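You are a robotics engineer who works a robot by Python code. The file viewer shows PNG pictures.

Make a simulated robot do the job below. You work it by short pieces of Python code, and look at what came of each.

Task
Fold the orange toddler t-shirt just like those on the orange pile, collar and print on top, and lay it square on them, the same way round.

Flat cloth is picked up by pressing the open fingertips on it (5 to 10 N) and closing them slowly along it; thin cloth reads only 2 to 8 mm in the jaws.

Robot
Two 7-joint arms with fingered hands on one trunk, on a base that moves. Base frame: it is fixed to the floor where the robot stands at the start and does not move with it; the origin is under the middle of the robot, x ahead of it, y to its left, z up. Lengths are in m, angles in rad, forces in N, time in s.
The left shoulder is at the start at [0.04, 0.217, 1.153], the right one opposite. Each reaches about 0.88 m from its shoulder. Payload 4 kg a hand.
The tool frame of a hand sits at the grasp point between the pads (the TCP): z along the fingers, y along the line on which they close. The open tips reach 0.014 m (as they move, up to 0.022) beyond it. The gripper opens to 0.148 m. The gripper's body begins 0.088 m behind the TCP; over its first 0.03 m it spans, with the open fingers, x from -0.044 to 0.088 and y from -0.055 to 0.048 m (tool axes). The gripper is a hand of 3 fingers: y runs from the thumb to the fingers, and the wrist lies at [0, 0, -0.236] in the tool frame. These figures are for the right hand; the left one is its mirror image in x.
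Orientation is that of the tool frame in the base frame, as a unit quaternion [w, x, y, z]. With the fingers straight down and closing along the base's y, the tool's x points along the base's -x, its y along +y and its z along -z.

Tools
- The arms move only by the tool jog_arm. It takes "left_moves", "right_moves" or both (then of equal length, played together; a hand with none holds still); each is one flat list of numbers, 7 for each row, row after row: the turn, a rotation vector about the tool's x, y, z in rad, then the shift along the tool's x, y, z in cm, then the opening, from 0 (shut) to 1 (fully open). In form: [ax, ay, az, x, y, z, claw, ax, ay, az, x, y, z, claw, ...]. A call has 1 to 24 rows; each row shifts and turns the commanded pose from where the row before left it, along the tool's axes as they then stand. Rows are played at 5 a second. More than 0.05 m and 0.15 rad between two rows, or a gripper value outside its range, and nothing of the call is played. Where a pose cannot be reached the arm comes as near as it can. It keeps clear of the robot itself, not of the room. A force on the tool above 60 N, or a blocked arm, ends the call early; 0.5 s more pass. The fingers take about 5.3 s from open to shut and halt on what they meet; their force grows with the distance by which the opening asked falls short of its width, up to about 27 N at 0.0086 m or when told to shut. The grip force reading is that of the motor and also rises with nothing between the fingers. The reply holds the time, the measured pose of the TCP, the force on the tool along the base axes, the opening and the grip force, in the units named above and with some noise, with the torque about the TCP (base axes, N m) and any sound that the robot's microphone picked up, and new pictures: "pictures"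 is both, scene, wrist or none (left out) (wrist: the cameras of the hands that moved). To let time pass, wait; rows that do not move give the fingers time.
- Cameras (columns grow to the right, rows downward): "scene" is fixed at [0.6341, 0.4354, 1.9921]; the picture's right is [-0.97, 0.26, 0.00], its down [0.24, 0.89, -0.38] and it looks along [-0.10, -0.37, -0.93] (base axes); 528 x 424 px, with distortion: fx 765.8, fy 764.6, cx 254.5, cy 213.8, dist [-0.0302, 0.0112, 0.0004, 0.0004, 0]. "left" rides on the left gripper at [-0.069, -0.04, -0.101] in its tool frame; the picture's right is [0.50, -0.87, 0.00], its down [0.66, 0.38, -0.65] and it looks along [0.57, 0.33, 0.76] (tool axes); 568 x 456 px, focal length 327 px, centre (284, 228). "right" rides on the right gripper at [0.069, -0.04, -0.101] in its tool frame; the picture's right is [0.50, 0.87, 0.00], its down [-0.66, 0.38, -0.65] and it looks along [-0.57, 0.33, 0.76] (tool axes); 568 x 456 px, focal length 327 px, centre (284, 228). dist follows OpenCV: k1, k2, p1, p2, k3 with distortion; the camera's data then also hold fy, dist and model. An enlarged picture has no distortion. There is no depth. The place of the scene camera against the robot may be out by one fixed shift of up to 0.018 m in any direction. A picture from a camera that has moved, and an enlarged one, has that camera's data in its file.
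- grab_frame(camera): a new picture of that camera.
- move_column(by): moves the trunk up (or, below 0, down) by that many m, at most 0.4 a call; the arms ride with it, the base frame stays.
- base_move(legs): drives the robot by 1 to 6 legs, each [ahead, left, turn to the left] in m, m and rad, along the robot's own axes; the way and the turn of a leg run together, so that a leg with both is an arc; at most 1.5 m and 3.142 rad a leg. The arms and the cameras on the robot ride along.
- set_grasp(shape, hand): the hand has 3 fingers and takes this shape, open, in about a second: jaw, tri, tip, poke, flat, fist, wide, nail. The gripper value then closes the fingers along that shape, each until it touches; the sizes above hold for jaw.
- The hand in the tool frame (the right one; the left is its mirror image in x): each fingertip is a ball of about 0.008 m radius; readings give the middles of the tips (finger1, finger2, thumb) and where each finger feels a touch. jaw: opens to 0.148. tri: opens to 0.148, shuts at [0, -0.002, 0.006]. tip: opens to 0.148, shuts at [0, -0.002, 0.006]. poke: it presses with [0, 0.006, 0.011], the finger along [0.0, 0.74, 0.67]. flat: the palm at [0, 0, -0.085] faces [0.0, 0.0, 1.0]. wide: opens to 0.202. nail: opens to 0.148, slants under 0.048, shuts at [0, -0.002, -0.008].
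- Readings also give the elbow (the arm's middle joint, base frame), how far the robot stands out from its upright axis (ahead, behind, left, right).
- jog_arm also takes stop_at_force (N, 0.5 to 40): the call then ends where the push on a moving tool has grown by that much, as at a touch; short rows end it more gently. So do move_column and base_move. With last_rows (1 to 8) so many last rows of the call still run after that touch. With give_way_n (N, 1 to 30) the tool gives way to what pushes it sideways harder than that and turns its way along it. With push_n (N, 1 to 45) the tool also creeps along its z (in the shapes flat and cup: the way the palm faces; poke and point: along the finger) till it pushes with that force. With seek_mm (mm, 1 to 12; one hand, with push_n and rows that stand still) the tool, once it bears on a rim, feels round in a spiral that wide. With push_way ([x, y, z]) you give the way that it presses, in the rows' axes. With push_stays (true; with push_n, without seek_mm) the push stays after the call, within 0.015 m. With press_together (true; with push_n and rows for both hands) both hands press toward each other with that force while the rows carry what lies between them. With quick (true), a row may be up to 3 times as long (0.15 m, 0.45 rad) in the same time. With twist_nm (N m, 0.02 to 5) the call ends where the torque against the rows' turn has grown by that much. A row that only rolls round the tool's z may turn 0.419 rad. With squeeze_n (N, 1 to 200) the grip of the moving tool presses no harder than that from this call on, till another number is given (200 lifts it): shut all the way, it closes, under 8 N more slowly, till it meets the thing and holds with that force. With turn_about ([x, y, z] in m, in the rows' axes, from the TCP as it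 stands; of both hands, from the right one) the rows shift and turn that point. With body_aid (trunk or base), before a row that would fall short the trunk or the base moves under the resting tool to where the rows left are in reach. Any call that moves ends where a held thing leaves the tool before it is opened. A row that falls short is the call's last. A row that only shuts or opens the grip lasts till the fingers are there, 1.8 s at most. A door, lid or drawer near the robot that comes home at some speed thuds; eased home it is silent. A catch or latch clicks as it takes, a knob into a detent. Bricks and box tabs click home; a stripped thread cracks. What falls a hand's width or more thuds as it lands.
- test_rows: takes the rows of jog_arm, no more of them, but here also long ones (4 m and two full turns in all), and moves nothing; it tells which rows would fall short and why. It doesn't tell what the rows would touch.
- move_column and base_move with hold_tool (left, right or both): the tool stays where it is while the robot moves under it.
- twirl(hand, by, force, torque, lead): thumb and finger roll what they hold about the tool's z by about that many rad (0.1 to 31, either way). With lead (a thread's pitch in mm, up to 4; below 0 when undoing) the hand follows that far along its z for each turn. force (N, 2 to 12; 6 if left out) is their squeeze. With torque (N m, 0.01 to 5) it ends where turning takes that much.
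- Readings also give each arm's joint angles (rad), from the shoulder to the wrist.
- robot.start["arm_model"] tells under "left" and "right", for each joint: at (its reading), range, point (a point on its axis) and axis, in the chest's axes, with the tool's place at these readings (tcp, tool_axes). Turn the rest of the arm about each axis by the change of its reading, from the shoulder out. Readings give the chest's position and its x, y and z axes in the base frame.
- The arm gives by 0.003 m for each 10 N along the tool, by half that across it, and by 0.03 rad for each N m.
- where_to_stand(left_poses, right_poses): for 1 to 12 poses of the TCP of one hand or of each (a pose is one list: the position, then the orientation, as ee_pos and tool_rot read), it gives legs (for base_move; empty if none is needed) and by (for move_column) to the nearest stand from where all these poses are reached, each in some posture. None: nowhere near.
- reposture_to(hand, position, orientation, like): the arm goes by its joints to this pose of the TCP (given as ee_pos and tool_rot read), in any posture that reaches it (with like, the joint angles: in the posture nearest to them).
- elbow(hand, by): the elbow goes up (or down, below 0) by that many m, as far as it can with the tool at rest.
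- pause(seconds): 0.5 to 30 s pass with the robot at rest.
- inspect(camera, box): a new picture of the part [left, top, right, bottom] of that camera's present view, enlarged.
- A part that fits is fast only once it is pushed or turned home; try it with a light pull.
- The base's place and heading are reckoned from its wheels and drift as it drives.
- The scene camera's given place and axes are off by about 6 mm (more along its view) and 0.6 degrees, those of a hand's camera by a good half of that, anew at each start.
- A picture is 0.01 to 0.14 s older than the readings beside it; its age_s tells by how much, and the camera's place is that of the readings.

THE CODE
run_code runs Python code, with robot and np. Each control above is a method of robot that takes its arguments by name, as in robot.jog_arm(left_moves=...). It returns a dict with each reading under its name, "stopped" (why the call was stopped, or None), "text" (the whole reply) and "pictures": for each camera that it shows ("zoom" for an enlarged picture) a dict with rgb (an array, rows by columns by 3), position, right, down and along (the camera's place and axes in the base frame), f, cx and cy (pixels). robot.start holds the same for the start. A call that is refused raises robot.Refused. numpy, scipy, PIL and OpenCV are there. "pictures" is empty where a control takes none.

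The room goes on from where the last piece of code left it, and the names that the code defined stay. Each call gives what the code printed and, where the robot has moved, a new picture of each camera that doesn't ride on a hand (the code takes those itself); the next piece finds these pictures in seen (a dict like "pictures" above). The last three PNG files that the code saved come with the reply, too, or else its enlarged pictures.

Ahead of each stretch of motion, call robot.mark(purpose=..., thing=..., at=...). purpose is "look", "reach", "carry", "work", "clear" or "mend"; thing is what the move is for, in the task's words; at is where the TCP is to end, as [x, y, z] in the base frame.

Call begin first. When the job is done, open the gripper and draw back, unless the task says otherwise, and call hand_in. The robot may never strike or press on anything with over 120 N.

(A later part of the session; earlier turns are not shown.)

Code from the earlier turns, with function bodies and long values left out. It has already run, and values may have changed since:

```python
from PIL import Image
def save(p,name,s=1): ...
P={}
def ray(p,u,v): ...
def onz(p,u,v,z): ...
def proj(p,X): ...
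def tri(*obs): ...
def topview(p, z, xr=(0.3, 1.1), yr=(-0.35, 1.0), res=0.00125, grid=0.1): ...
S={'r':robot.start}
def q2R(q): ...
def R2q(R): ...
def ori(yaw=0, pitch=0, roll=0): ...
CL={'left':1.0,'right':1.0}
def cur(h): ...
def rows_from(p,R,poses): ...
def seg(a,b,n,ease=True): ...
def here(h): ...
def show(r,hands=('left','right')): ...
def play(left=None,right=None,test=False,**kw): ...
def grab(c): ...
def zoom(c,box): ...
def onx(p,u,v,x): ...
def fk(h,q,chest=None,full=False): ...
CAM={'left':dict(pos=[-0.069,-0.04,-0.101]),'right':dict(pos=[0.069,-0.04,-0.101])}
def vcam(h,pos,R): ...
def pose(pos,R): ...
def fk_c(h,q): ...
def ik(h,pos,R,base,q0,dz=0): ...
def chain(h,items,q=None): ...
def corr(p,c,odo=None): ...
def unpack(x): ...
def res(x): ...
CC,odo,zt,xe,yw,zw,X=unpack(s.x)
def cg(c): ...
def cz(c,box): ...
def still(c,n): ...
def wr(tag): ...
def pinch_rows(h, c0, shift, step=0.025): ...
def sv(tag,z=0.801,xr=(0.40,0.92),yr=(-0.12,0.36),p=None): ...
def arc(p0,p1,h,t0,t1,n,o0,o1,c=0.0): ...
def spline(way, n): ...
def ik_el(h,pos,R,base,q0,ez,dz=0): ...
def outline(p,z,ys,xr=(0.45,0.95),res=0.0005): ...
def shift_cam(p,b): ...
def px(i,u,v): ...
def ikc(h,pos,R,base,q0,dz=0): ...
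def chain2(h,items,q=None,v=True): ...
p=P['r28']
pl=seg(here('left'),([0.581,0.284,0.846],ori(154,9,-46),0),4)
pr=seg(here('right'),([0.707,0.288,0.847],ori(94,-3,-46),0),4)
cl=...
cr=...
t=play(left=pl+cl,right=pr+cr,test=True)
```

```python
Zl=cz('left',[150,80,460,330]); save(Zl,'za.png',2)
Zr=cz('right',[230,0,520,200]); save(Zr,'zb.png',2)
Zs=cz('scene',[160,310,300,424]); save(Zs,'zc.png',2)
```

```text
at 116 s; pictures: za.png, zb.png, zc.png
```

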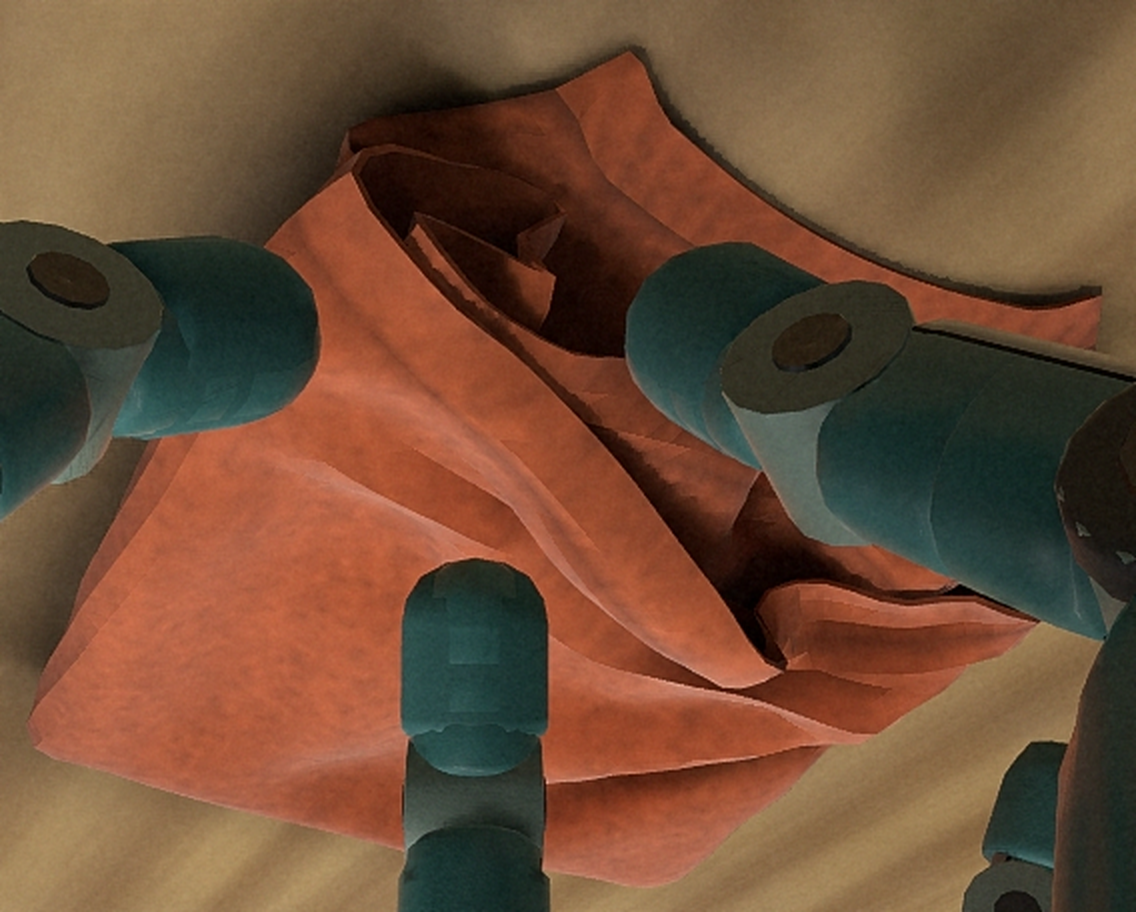

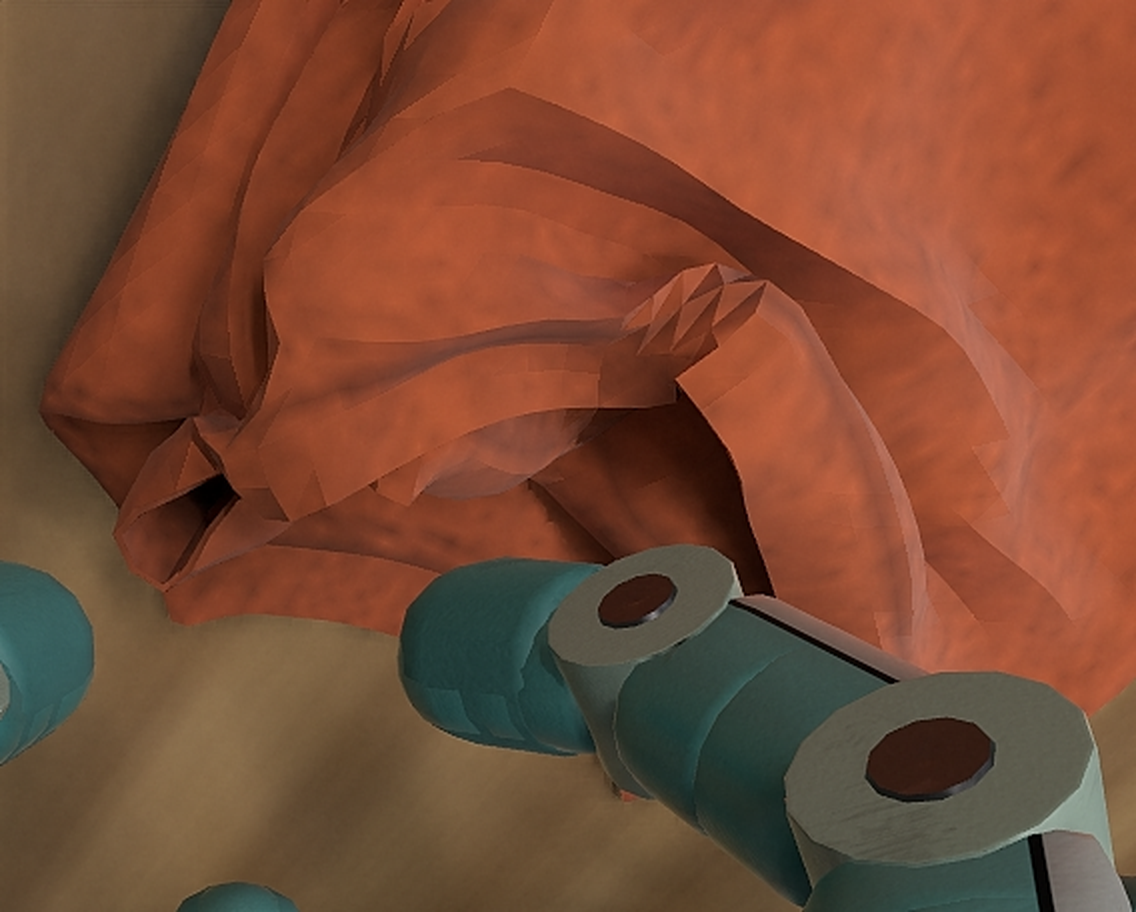

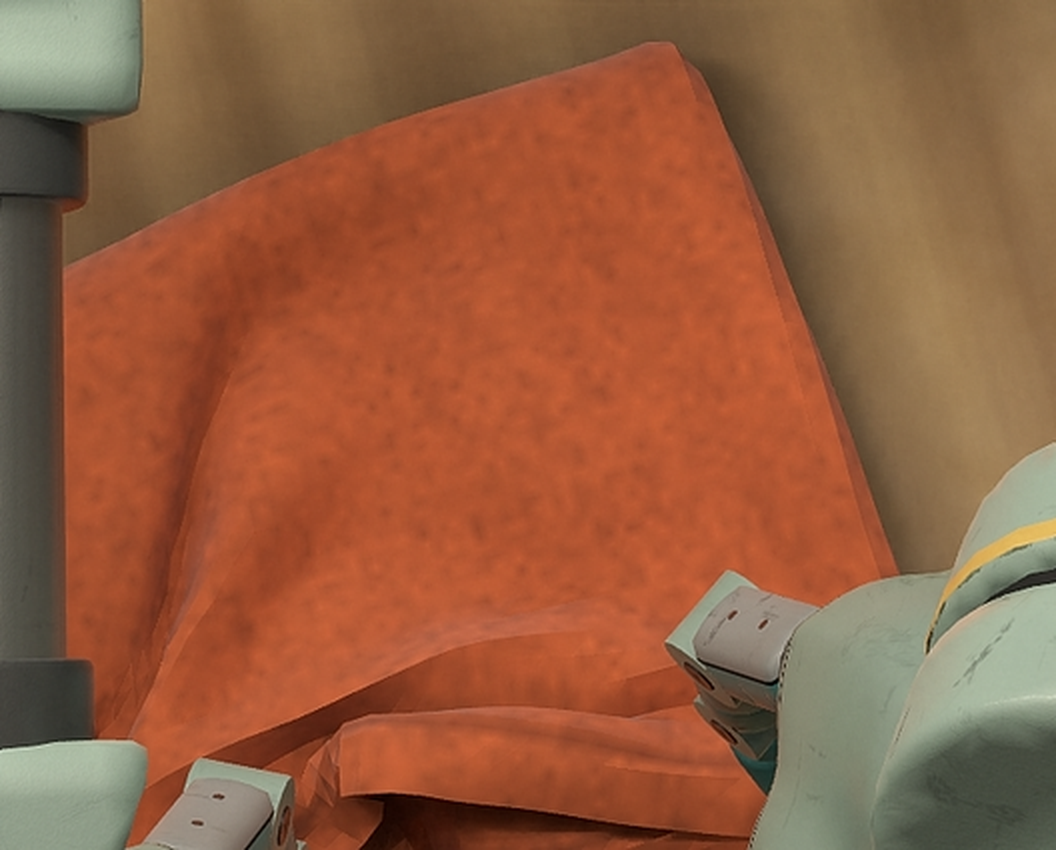

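```python
print('kink',tri((Zr,680/2,380/2),(Zs,345/2,797/2)),tri((Zl,785/2,665/2),(Zs,340/2,735/2)),tri((Zl,785/2,665/2),(Zr,765/2,283/2)))
print('ridge',tri((Zl,870/2,738/2),(Zr,512/2,90/2)))
print('collar N',onz(Zl,635/2,50/2,0.802),'collar F',onz(Zl,1100/2,290/2,0.802),onz(Zr,180/2,623/2,0.802))
for z in (0.803,0.81,0.82,0.83):
    print(z,'shN',onz(Zl,345/2,132/2,z).round(3),'hemN',onz(Zl,355/2,170/2,z).round(3),'shF',onz(Zr,42/2,410/2,z).round(3),'hemF',onz(Zr,165/2,585/2,z).round(3),onz(Zr,118/2,530/2,z).round(3))
print('foldN',tri((Zl,32/2,735/2),(Zs,668/2,45/2)),'foldF',onz(Zl,660/2,884/2,0.815))
a=topview(P['l30'],0.815,xr=(0.52,0.78),yr=(0.10,0.36),res=0.00045,grid=0.02); b=topview(P['r30'],0.815,xr=(0.52,0.78),yr=(0.10,0.36),res=0.00045,grid=0.02)
Image.fromarray(np.hstack([a,b])).save('ab.png')
```

```text
kink (array([0.6792, 0.2782, 0.8473]), [0.0017407368959708285, 0.001740736895970797]) (array([0.6806, 0.268 , 0.8363]), [0.0059052478157977165, 0.005905247815797632]) (array([0.678 , 0.2712, 0.8406]), [0.005300916630024546, 0.005300916630024464])
ridge (array([0.7138, 0.2679, 0.8397]), [0.001063712109831989, 0.001063712109832092])
collar N [0.5934 0.3432 0.802 ] collar F [0.6912 0.3543 0.802 ] [0.6954 0.3534 0.802 ]
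0.803 shN [0.564 0.31  0.803] hemN [0.568 0.305 0.803] shF [0.732 0.334 0.803] hemF [0.702 0.348 0.803] [0.713 0.344 0.803]
0.81 shN [0.562 0.313 0.81 ] hemN [0.567 0.309 0.81 ] shF [0.734 0.332 0.81 ] hemF [0.704 0.346 0.81 ] [0.715 0.342 0.81 ]
0.82 shN [0.56  0.318 0.82 ] hemN [0.564 0.314 0.82 ] shF [0.736 0.329 0.82 ] hemF [0.708 0.342 0.82 ] [0.719 0.338 0.82 ]
0.83 shN [0.557 0.323 0.83 ] hemN [0.561 0.319 0.83 ] shF [0.738 0.326 0.83 ] hemF [0.712 0.339 0.83 ] [0.722 0.335 0.83 ]
foldN (array([0.5763, 0.1374, 0.8111]), [0.0009801444049894069, 0.0009801444049894164]) foldF [0.7564 0.1541 0.815 ]
at 116 s; pictures: ab.png
```

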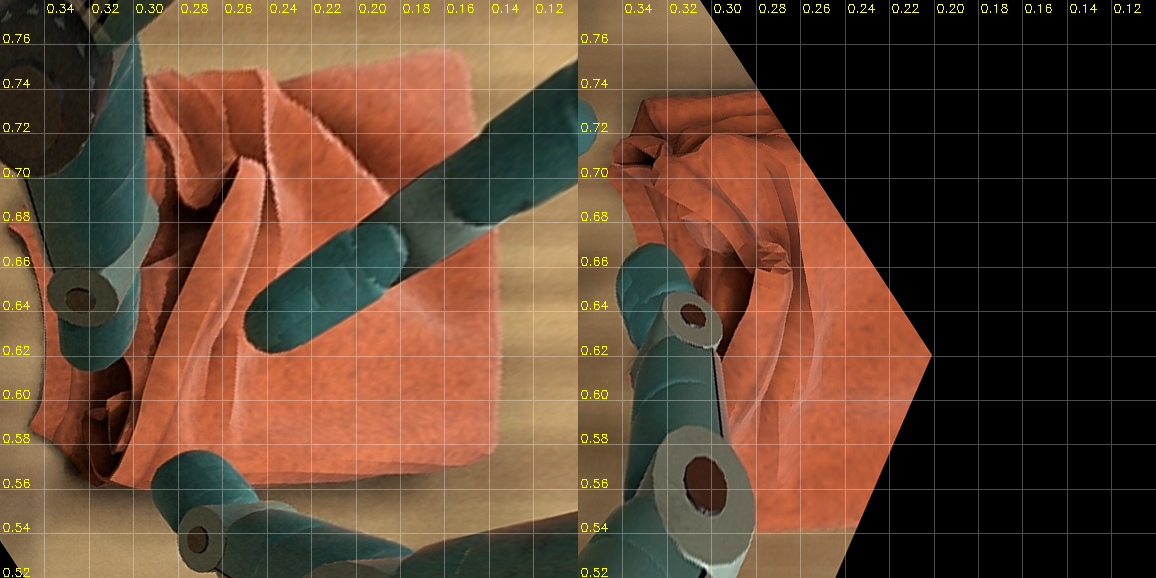

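```python
oc=(94,-5,-16); Rc=ori(*oc); tip=Rc.apply([-0.0225,0.013,0.006]); print(tip)
def tp(x,y,zb): return np.array([x,y,zb+0.008])-tip
way=[(cur('right')[0],(94,-7,-5),0.24),(tp(0.672,0.262,0.862),oc,0.24),(tp(0.668,0.252,0.838),oc,0.24)]
way2=[(tp(0.668,0.252,0.838),oc,0.24),(tp(0.672,0.280,0.831),oc,0.24),(tp(0.678,0.305,0.821),oc,0.24),(tp(0.682,0.326,0.818),oc,0.24),(tp(0.688,0.345,0.845),(94,-6,-11),0.26),([0.718,0.330,0.885],(94,-7,-5),0.28)]
pr=spline(way,7)+spline(way2,16)
pl=seg(here('left'),([0.556,0.310,0.885],ori(154,7,-5),0.28),6); pl+= [pl[-1]]*17
t=play(left=pl,right=pr,test=True)
if 'every row' in t['text']:
    robot.mark(purpose="work",thing="orange t-shirt, smooth the hem",at=tp(0.682,0.326,0.818).tolist())
    r=play(left=pl,right=pr); wr('31')
```

```text
[-0.015   0.0194 -0.0105]
every row is in reach
left fingertips at the last pose, as now bent (base frame): [[0.53, 0.308, 0.876], [0.571, 0.289, 0.883], [0.568, 0.335, 0.879]]
right fingertips at the last pose, as now bent (base frame): [[0.705, 0.306, 0.881], [0.703, 0.352, 0.878], [0.744, 0.331, 0.875]]
t 120.7 stopped: None
  left [0.5564 0.3103 0.8849] z [ 0.12 -0.08 -0.99] y [-0.44 -0.9   0.02] F [0.2, 0.1, 0.4] w 0.0409 g 0.1 elb [0.438, 0.594, 1.098]
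  right [0.7184 0.3301 0.8847] z [-0.12 -0.08 -0.99] y [-0.99 -0.06  0.13] F [-0.5, -0.1, 0.2] w 0.0397 g 0.0 elb [0.647, 0.088, 1.161]
at 121 s; pictures: scene, l31.png, r31.png
```

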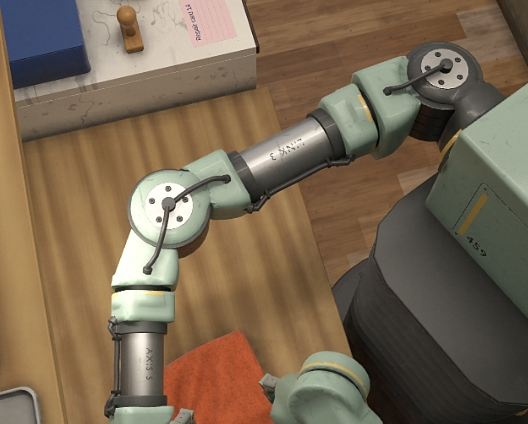

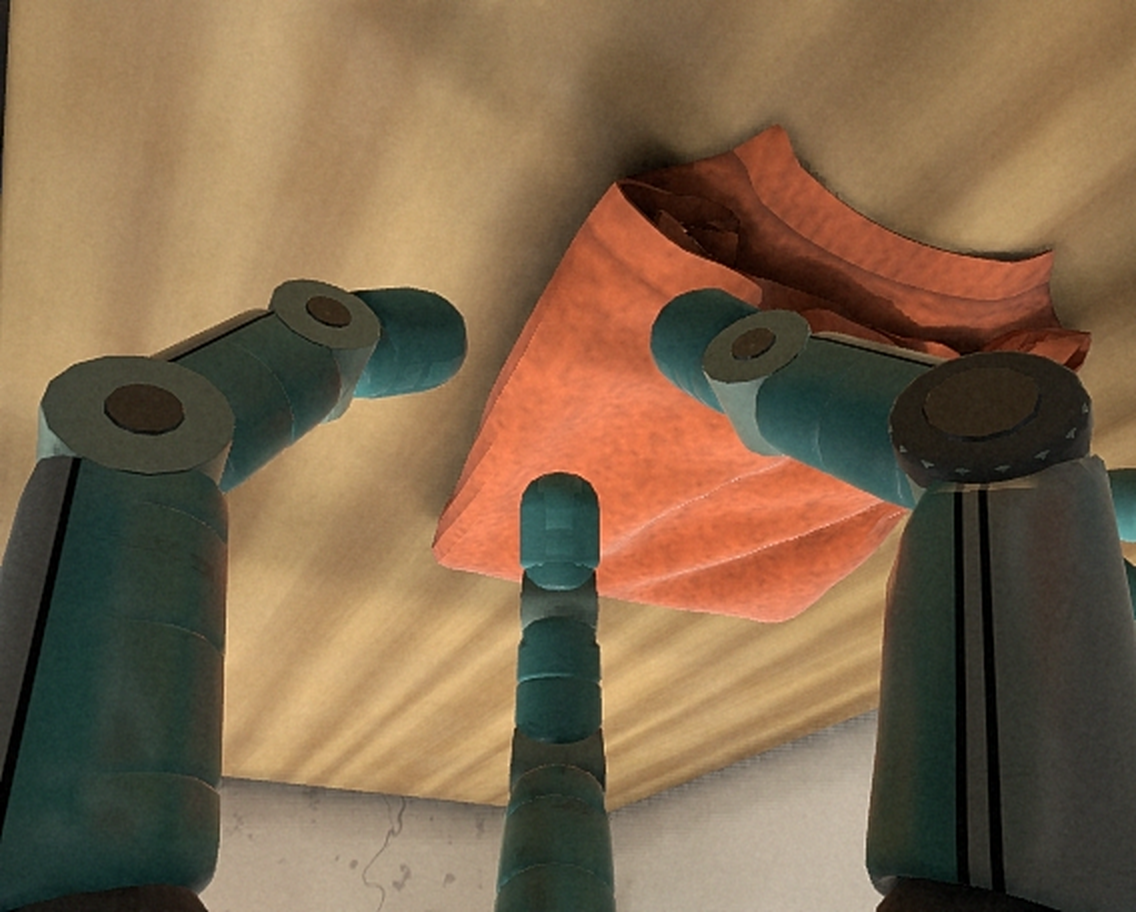

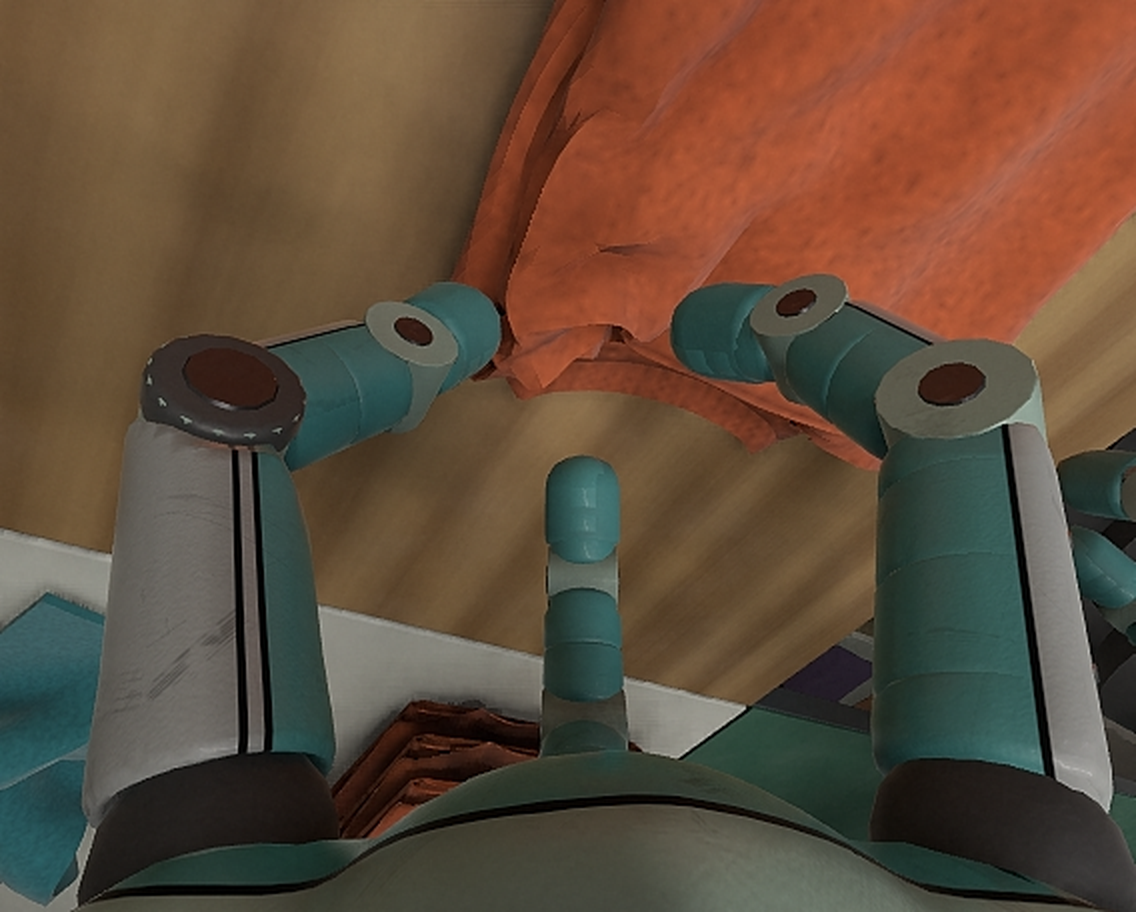

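```python
Zl=cz('left',[280,40,560,260]); save(Zl,'za.png',2)
Zr=cz('right',[210,80,400,240]); save(Zr,'zb.png',2)
l,rr,s=P['l31'],P['r31'],P['s31']
print('collar N',onz(l,780/2,124/2,0.802),onz(rr,756/2,452/2,0.802),'collar F',onz(l,1054/2,250/2,0.802),onz(rr,517/2,398/2,0.802))
print('hemN',tri((l,617/2,184/2),(rr,880/2,468/2)))
print('foldN',tri((l,433/2,550/2),(s,240,331)),'foldF',onz(l,785/2,620/2,0.815))
a=topview(l,0.812,xr=(0.53,0.79),yr=(0.14,0.41),res=0.00045,grid=0.02); b=topview(rr,0.812,xr=(0.53,0.79),yr=(0.14,0.41),res=0.00045,grid=0.02)
Image.fromarray(np.hstack([a,b])).save('ab.png')
```

```text
collar N [0.5929 0.3606 0.802 ] [0.5955 0.3592 0.802 ] collar F [0.6901 0.3812 0.802 ] [0.6952 0.3815 0.802 ]
hemN (array([0.5609, 0.3329, 0.8208]), [0.0005826270232506974, 0.0005826270232506507])
foldN (array([0.5965, 0.1571, 0.8107]), [0.00016180229991139084, 0.00016180229991149866]) foldF [0.7772 0.194  0.815 ]
at 121 s; pictures: za.png, zb.png, ab.png
```

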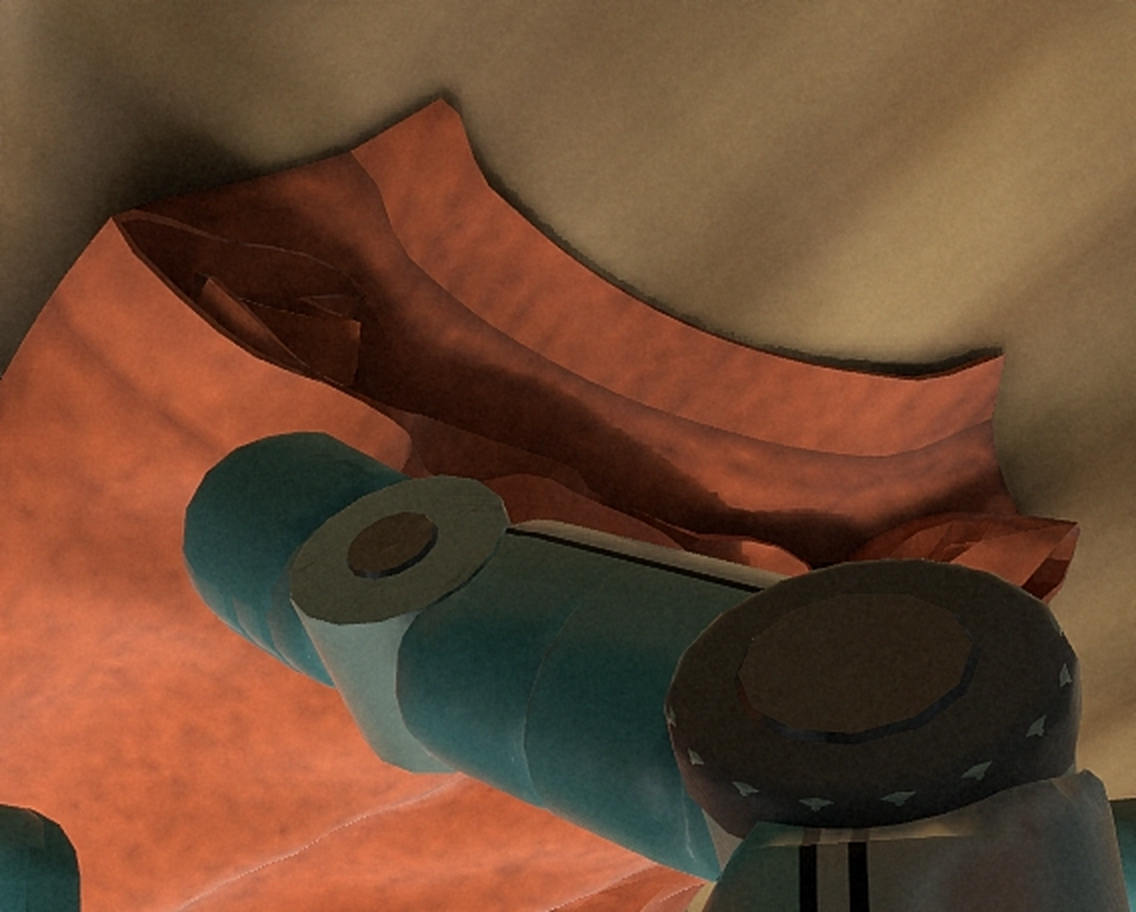

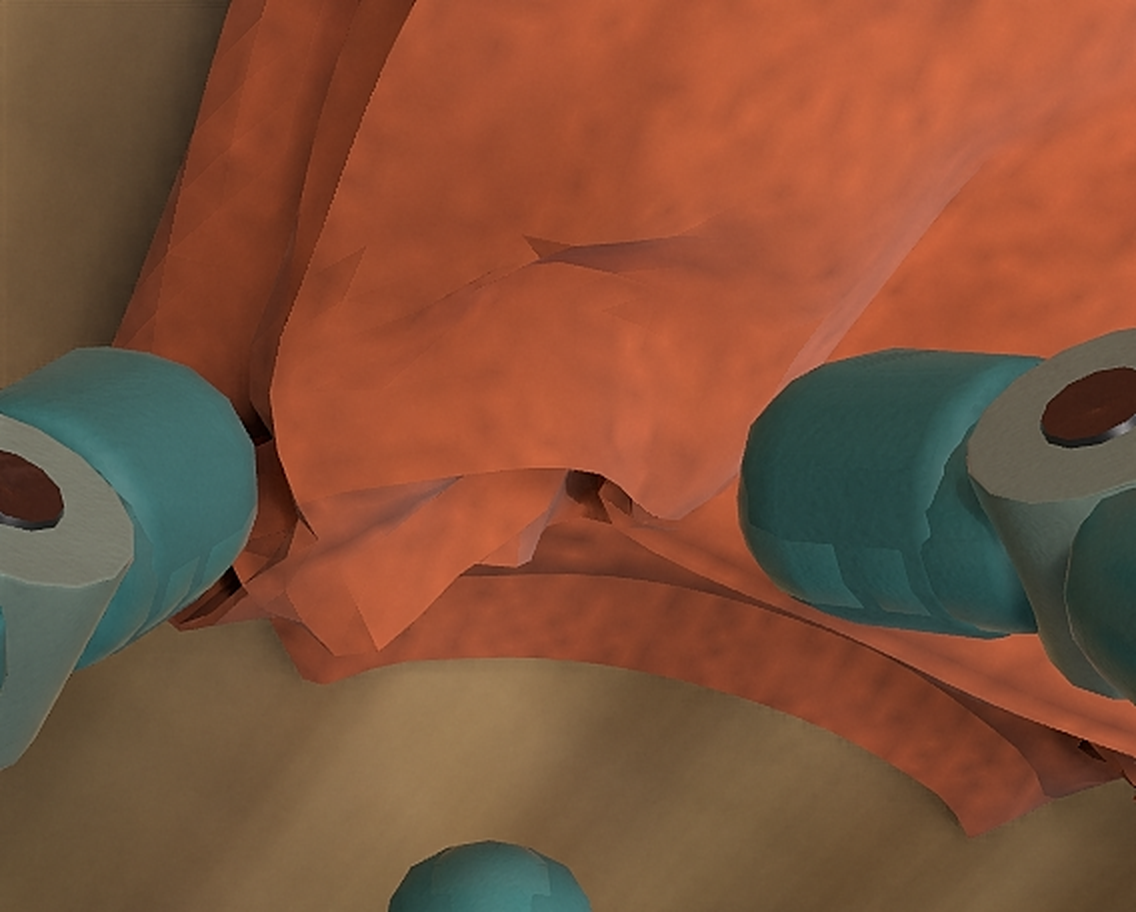

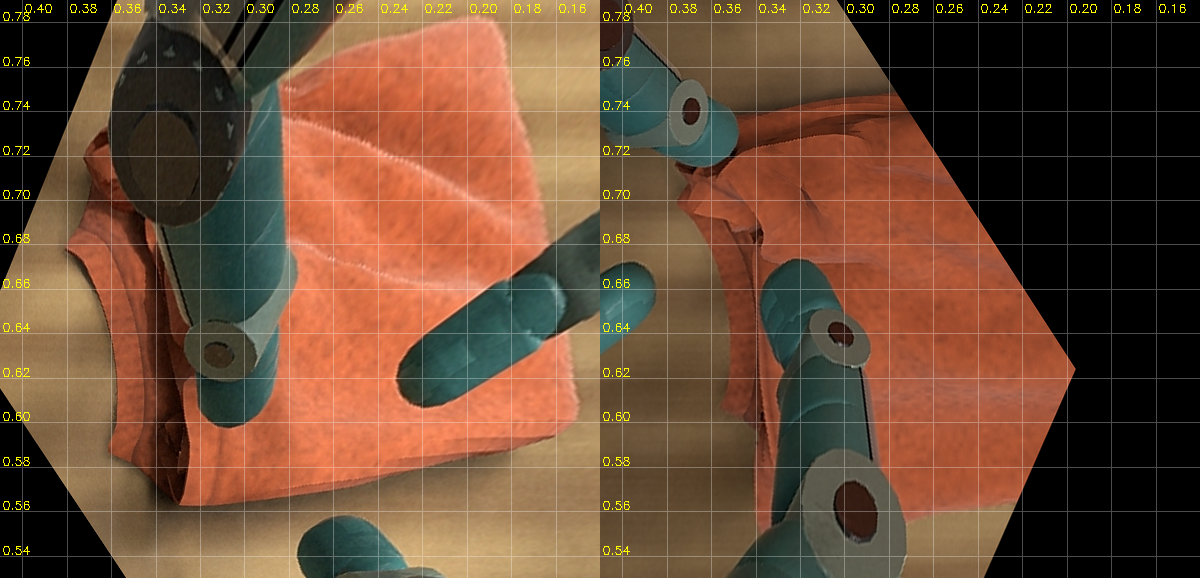

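```python
l=P['l25']; Rl=q2R(S['r']['left_tool_rot'])
c=dict(position=np.array(CAM['left']['pos']),right=CAM['left']['right'],down=CAM['left']['down'],along=CAM['left']['along'],f=326.6,cx=284,cy=228); c=corr(c,CC['left'])
n=np.array([0.5,0.866,0])
for nm,u,v in [('mid closed',252,430),('distal closed',430,356),('mid open',163,410),('distal open',345,318)]:
    o,d=ray(c,u/2,v/2); X=o+d*((-0.010-o@n)/(d@n)); print(nm,X.round(4),'radial',round(float(X@[-0.866,0.5,0]),4))
import itertools
for D,dz in [((0.169,0.197,42),0),((0.169,0.197,42),-0.1),((0.169,0.197,42),0.1),((0.12,0.197,35),0)]:
    print(D,dz)
    chain2('left',[([0.575,0.325,0.815],(176,6,-5),D,dz),([0.52,0.50,1.06],(165,15,20),D,dz),([0.503,0.79,1.05],(165,20,35),D,dz),([0.503,0.68,0.95],(165,28,52),D,dz),([0.503,0.62,0.895],(165,32,65),D,dz),([0.503,0.54,0.895],(165,15,25),D,dz)])
    chain2('right',[([0.72,0.35,0.815],(86,-6,-5),D,dz),([0.64,0.50,1.06],(75,-6,20),D,dz),([0.624,0.79,1.05],(75,-4,45),D,dz),([0.624,0.68,0.95],(75,-4,58),D,dz),([0.624,0.62,0.895],(75,-4,68),D,dz),([0.624,0.54,0.895],(75,-4,25),D,dz)])
```

```text
mid closed [-0.0432  0.0134 -0.0404] radial 0.0441
distal closed [-0.0292  0.0053 -0.0122] radial 0.028
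mid open [-0.0505  0.0176 -0.0423] radial 0.0525
distal open [-0.0406  0.0119 -0.0124] radial 0.0411
(0.169, 0.197, 42) 0
l [0.575, 0.325, 0.815] (176, 6, -5) q [ 1.26 -0.14 -1.55  1.55 -2.47  1.8   1.89]  elb [0.37 0.55 1.04]
l [0.52, 0.5, 1.06] (165, 15, 20) q [ 1.91  0.18 -1.55  1.93 -2.33  2.07  1.56]  elb [0.29 0.64 1.27]
l [0.503, 0.79, 1.05] (165, 20, 35) q [ 1.86  0.64 -1.75  1.74 -2.53  1.68  1.11]  elb [0.15 0.73 1.24]
l [0.503, 0.68, 0.95] (165, 28, 52) q [ 2.1   0.11 -2.54  2.14 -2.83  1.5   2.23] ERR 0.002 0.02 elb [0.28 0.62 1.31]
l [0.503, 0.62, 0.895] (165, 32, 65) q [ 1.95 -0.2  -2.54  2.08 -2.83  1.83  2.22] ERR 0.015 0.16 elb [0.37 0.55 1.26]
l [0.503, 0.54, 0.895] (165, 15, 25) q [ 1.88  0.13 -2.1   2.05 -2.4   1.55  2.07]  elb [0.31 0.64 1.25]
r [0.72, 0.35, 0.815] (86, -6, -5) q [ 1.46  0.71 -1.72  1.52 -2.07  1.72  1.08]  elb [0.71 0.1  1.11]
r [0.64, 0.5, 1.06] (75, -6, 20) q [ 1.72  0.56 -1.38  1.61 -1.96  1.77  1.51]  elb [0.7  0.15 1.2 ]
r [0.624, 0.79, 1.05] (75, -4, 45) q [ 1.59 -0.12 -1.24  0.57 -1.93  1.18  1.27]  elb [0.57 0.36 1.17]
r [0.624, 0.68, 0.95] (75, -4, 58) q [ 1.16  0.36 -1.14  1.5  -2.33  0.93  1.75]  elb [0.66 0.21 1.02]
r [0.624, 0.62, 0.895] (75, -4, 68) q [ 0.87  0.51 -1.04  1.69 -2.4   0.66  1.77]  elb [0.65 0.12 0.95]
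r [0.624, 0.54, 0.895] (75, -4, 25) q [ 1.35  0.52 -1.38  1.68 -2.23  1.47  1.7 ]  elb [0.69 0.17 1.08]
(0.169, 0.197, 42) -0.1
l [0.575, 0.325, 0.815] (176, 6, -5) q [ 1.45 -0.15 -1.45  1.6  -2.35  1.93  1.88]  elb [0.38 0.56 1.01]
l [0.52, 0.5, 1.06] (165, 15, 20) q [ 2.1   0.18 -1.47  1.76 -2.2   2.16  1.36]  elb [0.27 0.62 1.24]
l [0.503, 0.79, 1.05] (165, 20, 35) q [ 2.02  0.6  -1.69  1.61 -2.42  1.8   0.91]  elb [0.15 0.71 1.19]
l [0.503, 0.68, 0.95] (165, 28, 52) q [ 2.22  0.3  -2.29  2.18 -2.71  1.59  1.88]  elb [0.22 0.65 1.25]
l [0.503, 0.62, 0.895] (165, 32, 65) q [ 2.21 -0.18 -2.54  2.26 -2.83  1.75  2.3 ] ERR 0.004 0.04 elb [0.33 0.53 1.25]
l [0.503, 0.54, 0.895] (165, 15, 25) q [ 2.11  0.17 -2.01  2.05 -2.13  1.53  1.93]  elb [0.27 0.63 1.23]
r [0.72, 0.35, 0.815] (86, -6, -5) q [ 1.66  0.73 -1.73  1.57 -2.01  1.9   1.02]  elb [0.71 0.09 1.07]
r [0.64, 0.5, 1.06] (75, -6, 20) q [ 1.92  0.5  -1.4   1.43 -1.87  1.93  1.37]  elb [0.68 0.16 1.17]
r [0.624, 0.79, 1.05] (75, -4, 45) q [ 1.81 -0.26 -1.27  0.19 -1.77  1.33  1.03] ERR 0.003 0.02 elb [0.51 0.38 1.14]
r [0.624, 0.68, 0.95] (75, -4, 58) q [ 1.34  0.36 -1.12  1.53 -2.27  1.08  1.77]  elb [0.67 0.22 0.98]
r [0.624, 0.62, 0.895] (75, -4, 68) q [ 1.05  0.54 -1.01  1.8  -2.41  0.86  1.86]  elb [0.67 0.14 0.9 ]
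r [0.624, 0.54, 0.895] (75, -4, 25) q [ 1.53  0.51 -1.32  1.67 -2.14  1.64  1.65]  elb [0.7  0.17 1.04]
(0.169, 0.197, 42) 0.1
l [0.575, 0.325, 0.815] (176, 6, -5) q [ 1.08 -0.15 -1.64  1.4  -2.56  1.64  1.86]  elb [0.35 0.53 1.08]
l [0.52, 0.5, 1.06] (165, 15, 20) q [ 1.74  0.17 -1.68  2.01 -2.49  1.97  1.72]  elb [0.3  0.65 1.31]
l [0.503, 0.79, 1.05] (165, 20, 35) q [ 1.75  0.62 -1.91  1.77 -2.62  1.5   1.35]  elb [0.16 0.74 1.3 ]
l [0.503, 0.68, 0.95] (165, 28, 52) q [ 1.86  0.07 -2.54  1.96 -2.83  1.51  2.2 ] ERR 0.010 0.13 elb [0.32 0.63 1.33]
l [0.503, 0.62, 0.895] (165, 32, 65) q [ 1.7  -0.18 -2.54  1.84 -2.83  1.8   2.12] ERR 0.024 0.29 elb [0.38 0.56 1.27]
l [0.503, 0.54, 0.895] (165, 15, 25) q [ 1.66  0.09 -2.21  1.95 -2.61  1.53  2.15]  elb [0.32 0.64 1.27]
r [0.72, 0.35, 0.815] (86, -6, -5) q [ 1.26  0.65 -1.72  1.36 -2.1   1.55  1.09]  elb [0.7  0.12 1.15]
r [0.64, 0.5, 1.06] (75, -6, 20) q [ 1.52  0.59 -1.4   1.69 -2.06  1.62  1.58]  elb [0.7  0.15 1.24]
r [0.624, 0.79, 1.05] (75, -4, 45) q [ 1.42 -0.11 -1.23  0.61 -1.99  1.04  1.29]  elb [0.57 0.35 1.21]
r [0.624, 0.68, 0.95] (75, -4, 58) q [ 1.    0.33 -1.16  1.38 -2.32  0.74  1.67]  elb [0.64 0.2  1.07]
r [0.624, 0.62, 0.895] (75, -4, 68) q [ 0.77  0.47 -1.12  1.47 -2.21  0.39  1.6 ]  elb [0.62 0.13 1.02]
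r [0.624, 0.54, 0.895] (75, -4, 25) q [ 1.22  0.5  -1.49  1.59 -2.26  1.24  1.74]  elb [0.68 0.17 1.14]
(0.12, 0.197, 35) 0
l [0.575, 0.325, 0.815] (176, 6, -5) q [ 1.28 -0.1  -1.52  1.42 -2.45  1.77  1.85]  elb [0.35 0.54 1.05]
l [0.52, 0.5, 1.06] (165, 15, 20) q [ 1.91  0.23 -1.59  1.83 -2.34  2.06  1.54]  elb [0.28 0.64 1.27]
l [0.503, 0.79, 1.05] (165, 20, 35) q [ 1.87  0.68 -1.78  1.68 -2.54  1.69  1.12]  elb [0.15 0.73 1.24]
l [0.503, 0.68, 0.95] (165, 28, 52) q [ 2.07  0.2  -2.54  2.08 -2.83  1.53  2.17]  elb [0.27 0.63 1.3 ]
l [0.503, 0.62, 0.895] (165, 32, 65) q [ 1.91 -0.1  -2.54  2.   -2.83  1.84  2.15] ERR 0.013 0.15 elb [0.35 0.56 1.25]
l [0.503, 0.54, 0.895] (165, 15, 25) q [ 1.85  0.2  -2.09  1.96 -2.39  1.58  2.01]  elb [0.3  0.64 1.24]
r [0.72, 0.35, 0.815] (86, -6, -5) q [ 1.48  0.48 -1.76  1.14 -2.01  1.74  0.8 ]  elb [0.64 0.12 1.11]
r [0.64, 0.5, 1.06] (75, -6, 20) q [ 1.73  0.38 -1.43  1.29 -1.91  1.76  1.24]  elb [0.63 0.15 1.21]
r [0.624, 0.79, 1.05] (75, -4, 45) q [ 1.64 -0.33 -1.4   0.19 -1.56  1.06  0.98] ERR 0.020 0.10 elb [0.47 0.36 1.18]
r [0.624, 0.68, 0.95] (75, -4, 58) q [ 1.45 -0.21 -1.3   0.06 -1.31  1.23  0.36] ERR 0.037 0.19 elb [0.51 0.33 1.12]
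r [0.624, 0.62, 0.895] (75, -4, 68) q [ 1.25 -0.07 -1.16  0.06 -1.08  1.34 -0.14] ERR 0.054 0.29 elb [0.54 0.29 1.05]
r [0.624, 0.54, 0.895] (75, -4, 25) q [ 1.42  0.36 -1.46  1.38 -2.05  1.38  1.47]  elb [0.63 0.16 1.1 ]
at 121 s; pictures: none, as the robot has not moved
```

```python
oL3=(176.5,7,-4); oR3=(86.5,-4.5,-6.5)
pl=spline([(cur('left')[0],(154,7,-5),0.28),([0.575,0.326,0.858],(172,7,-4),0.28),([0.5795,0.3275,0.824],oL3,0.28)],8)
pr=spline([(cur('right')[0],(94,-7,-5),0.28),([0.721,0.352,0.858],(88,-5,-6),0.28),([0.7195,0.3535,0.824],oR3,0.28)],8)
t=play(left=pl,right=pr,test=True)
if 'every row' in t['text']:
    robot.mark(purpose="reach",thing="folded orange t-shirt, corners at the collar end",at=[0.58,0.327,0.818])
    r=play(left=pl,right=pr)
    r=robot.jog_arm(left_moves=still(0.28,6),right_moves=still(0.28,6),push_n=7); S['r']=r; show(r)
    wr('32')
```

```text
every row is in reach
left fingertips at the last pose, as now bent (base frame): [[0.555, 0.315, 0.816], [0.604, 0.312, 0.823], [0.581, 0.356, 0.816]]
right fingertips at the last pose, as now bent (base frame): [[0.703, 0.329, 0.822], [0.706, 0.378, 0.816], [0.748, 0.351, 0.816]]
t 122.9 stopped: None
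  left [0.5792 0.3271 0.8246] z [ 0.13 -0.07 -0.99] y [-0.06 -1.    0.07] F [0.3, 0.0, 1.4] w 0.0409 g 0.0 elb [0.424, 0.594, 1.045]
  right [0.7189 0.3534 0.8242] z [-0.08 -0.12 -0.99] y [-0.99  0.06  0.08] F [-0.1, -0.3, 0.8] w 0.04 g 0.1 elb [0.636, 0.124, 1.122]
t 125.0 stopped: None
  left [0.58   0.3268 0.8183] z [ 0.13 -0.08 -0.99] y [-0.06 -1.    0.07] F [-0.1, 0.7, 2.3] w 0.0415 g 0.0 elb [0.423, 0.593, 1.041]
  right [0.7188 0.3528 0.8195] z [-0.08 -0.12 -0.99] y [-1.    0.06  0.08] F [0.5, -0.1, 4.7] w 0.04 g 0.1 elb [0.635, 0.125, 1.119]
at 125 s; pictures: scene, l32.png, r32.png
```

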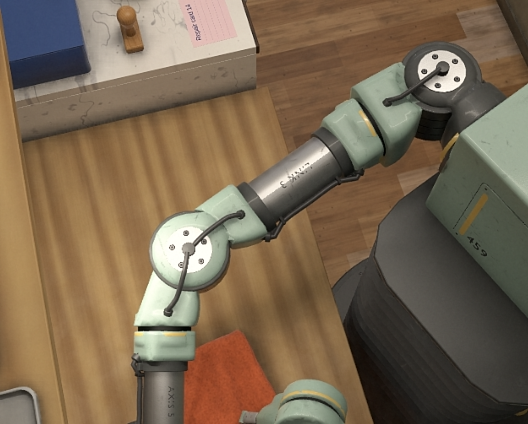

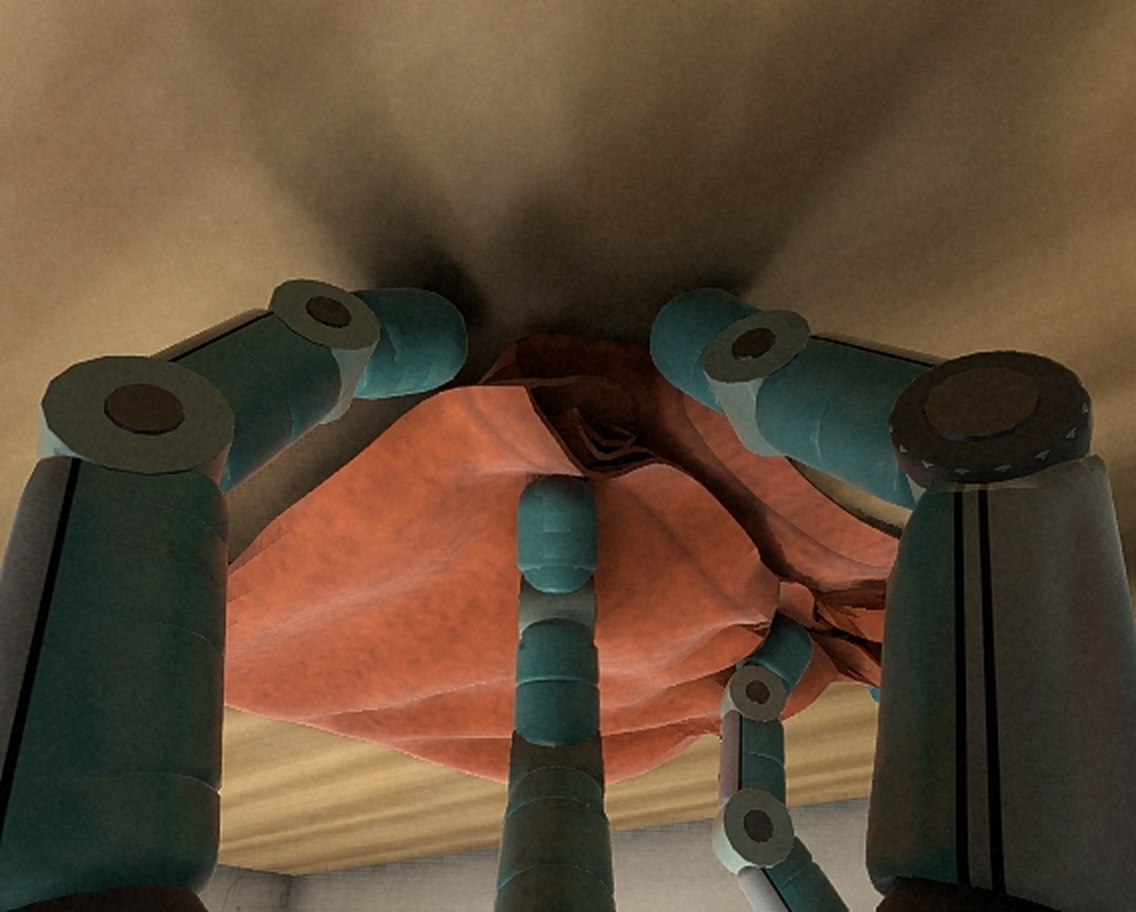

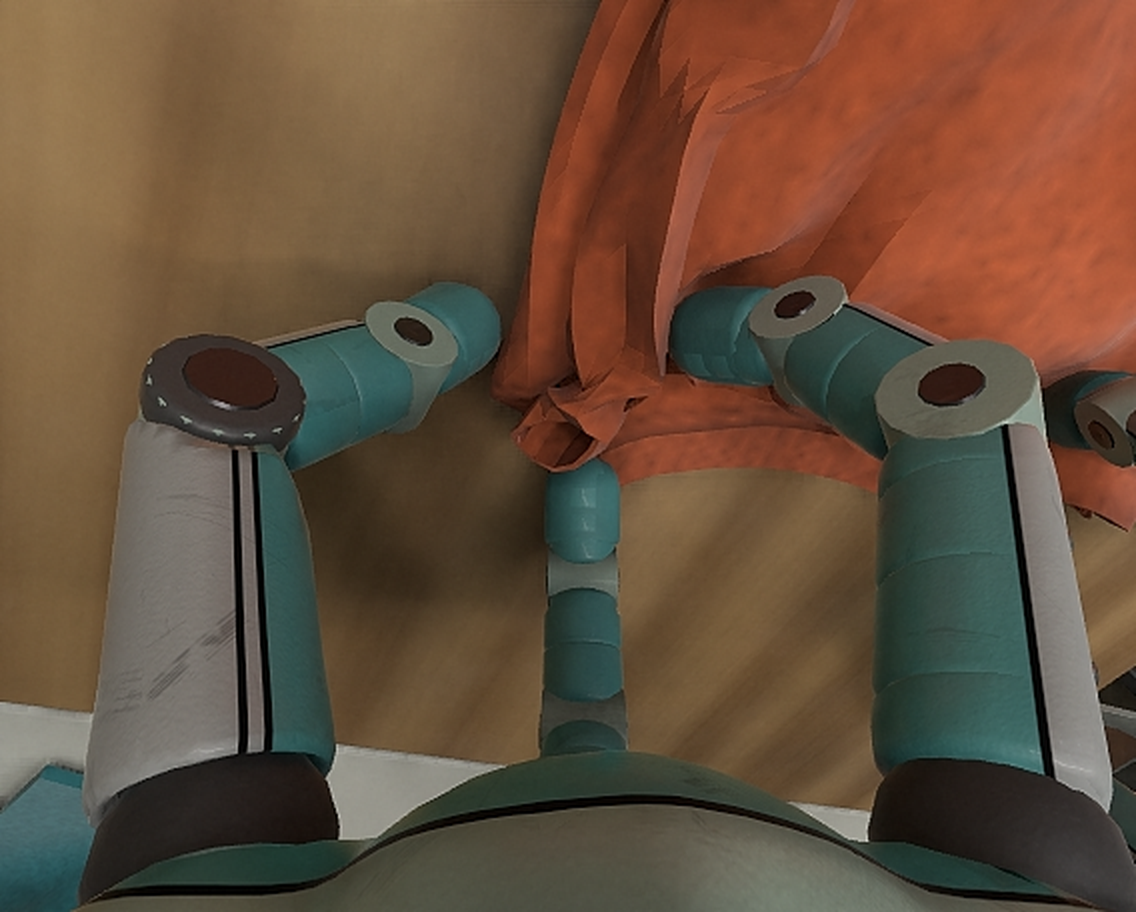

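```python
r=robot.jog_arm(left_moves=still(0.28,3)+pinch_rows('left',0.28,[0.011,-0.009,0]),right_moves=still(0.28,3)+pinch_rows('right',0.28,[-0.008,-0.012,0]),push_n=8); S['r']=r; CL.update(left=0,right=0); show(r); print(r['left_fingertips'],r['right_fingertips'])
P['l33']=cg('left'); P['r33']=cg('right')
Image.fromarray(np.hstack([P['l33']['rgb'],P['r33']['rgb']])).save('q.png')
save(cz('left',[190,110,390,280]),'za.png',2); save(cz('right',[190,100,390,270]),'zb.png',2)
```

```text
t 128.5 stopped: None
  left [0.5897 0.3195 0.8155] z [ 0.13 -0.08 -0.99] y [-0.06 -1.    0.07] F [-1.0, 1.2, 6.7] w 0.0217 g 26.9 elb [0.428, 0.583, 1.04]
  right [0.7118 0.3428 0.8177] z [-0.08 -0.12 -0.99] y [-1.    0.06  0.07] F [0.6, 1.5, 8.5] w 0.0217 g 27.4 elb [0.64, 0.111, 1.118]
[[-0.0085, 0.0027, 0.0007], [0.0102, 0.0039, 0.0016], [0.0, -0.0091, 0.001]] [[0.0092, 0.006, 0.001], [-0.0078, 0.0032, 0.0007], [-0.0002, -0.0121, 0.0027]]
at 129 s; pictures: scene, q.png, za.png, zb.png
```

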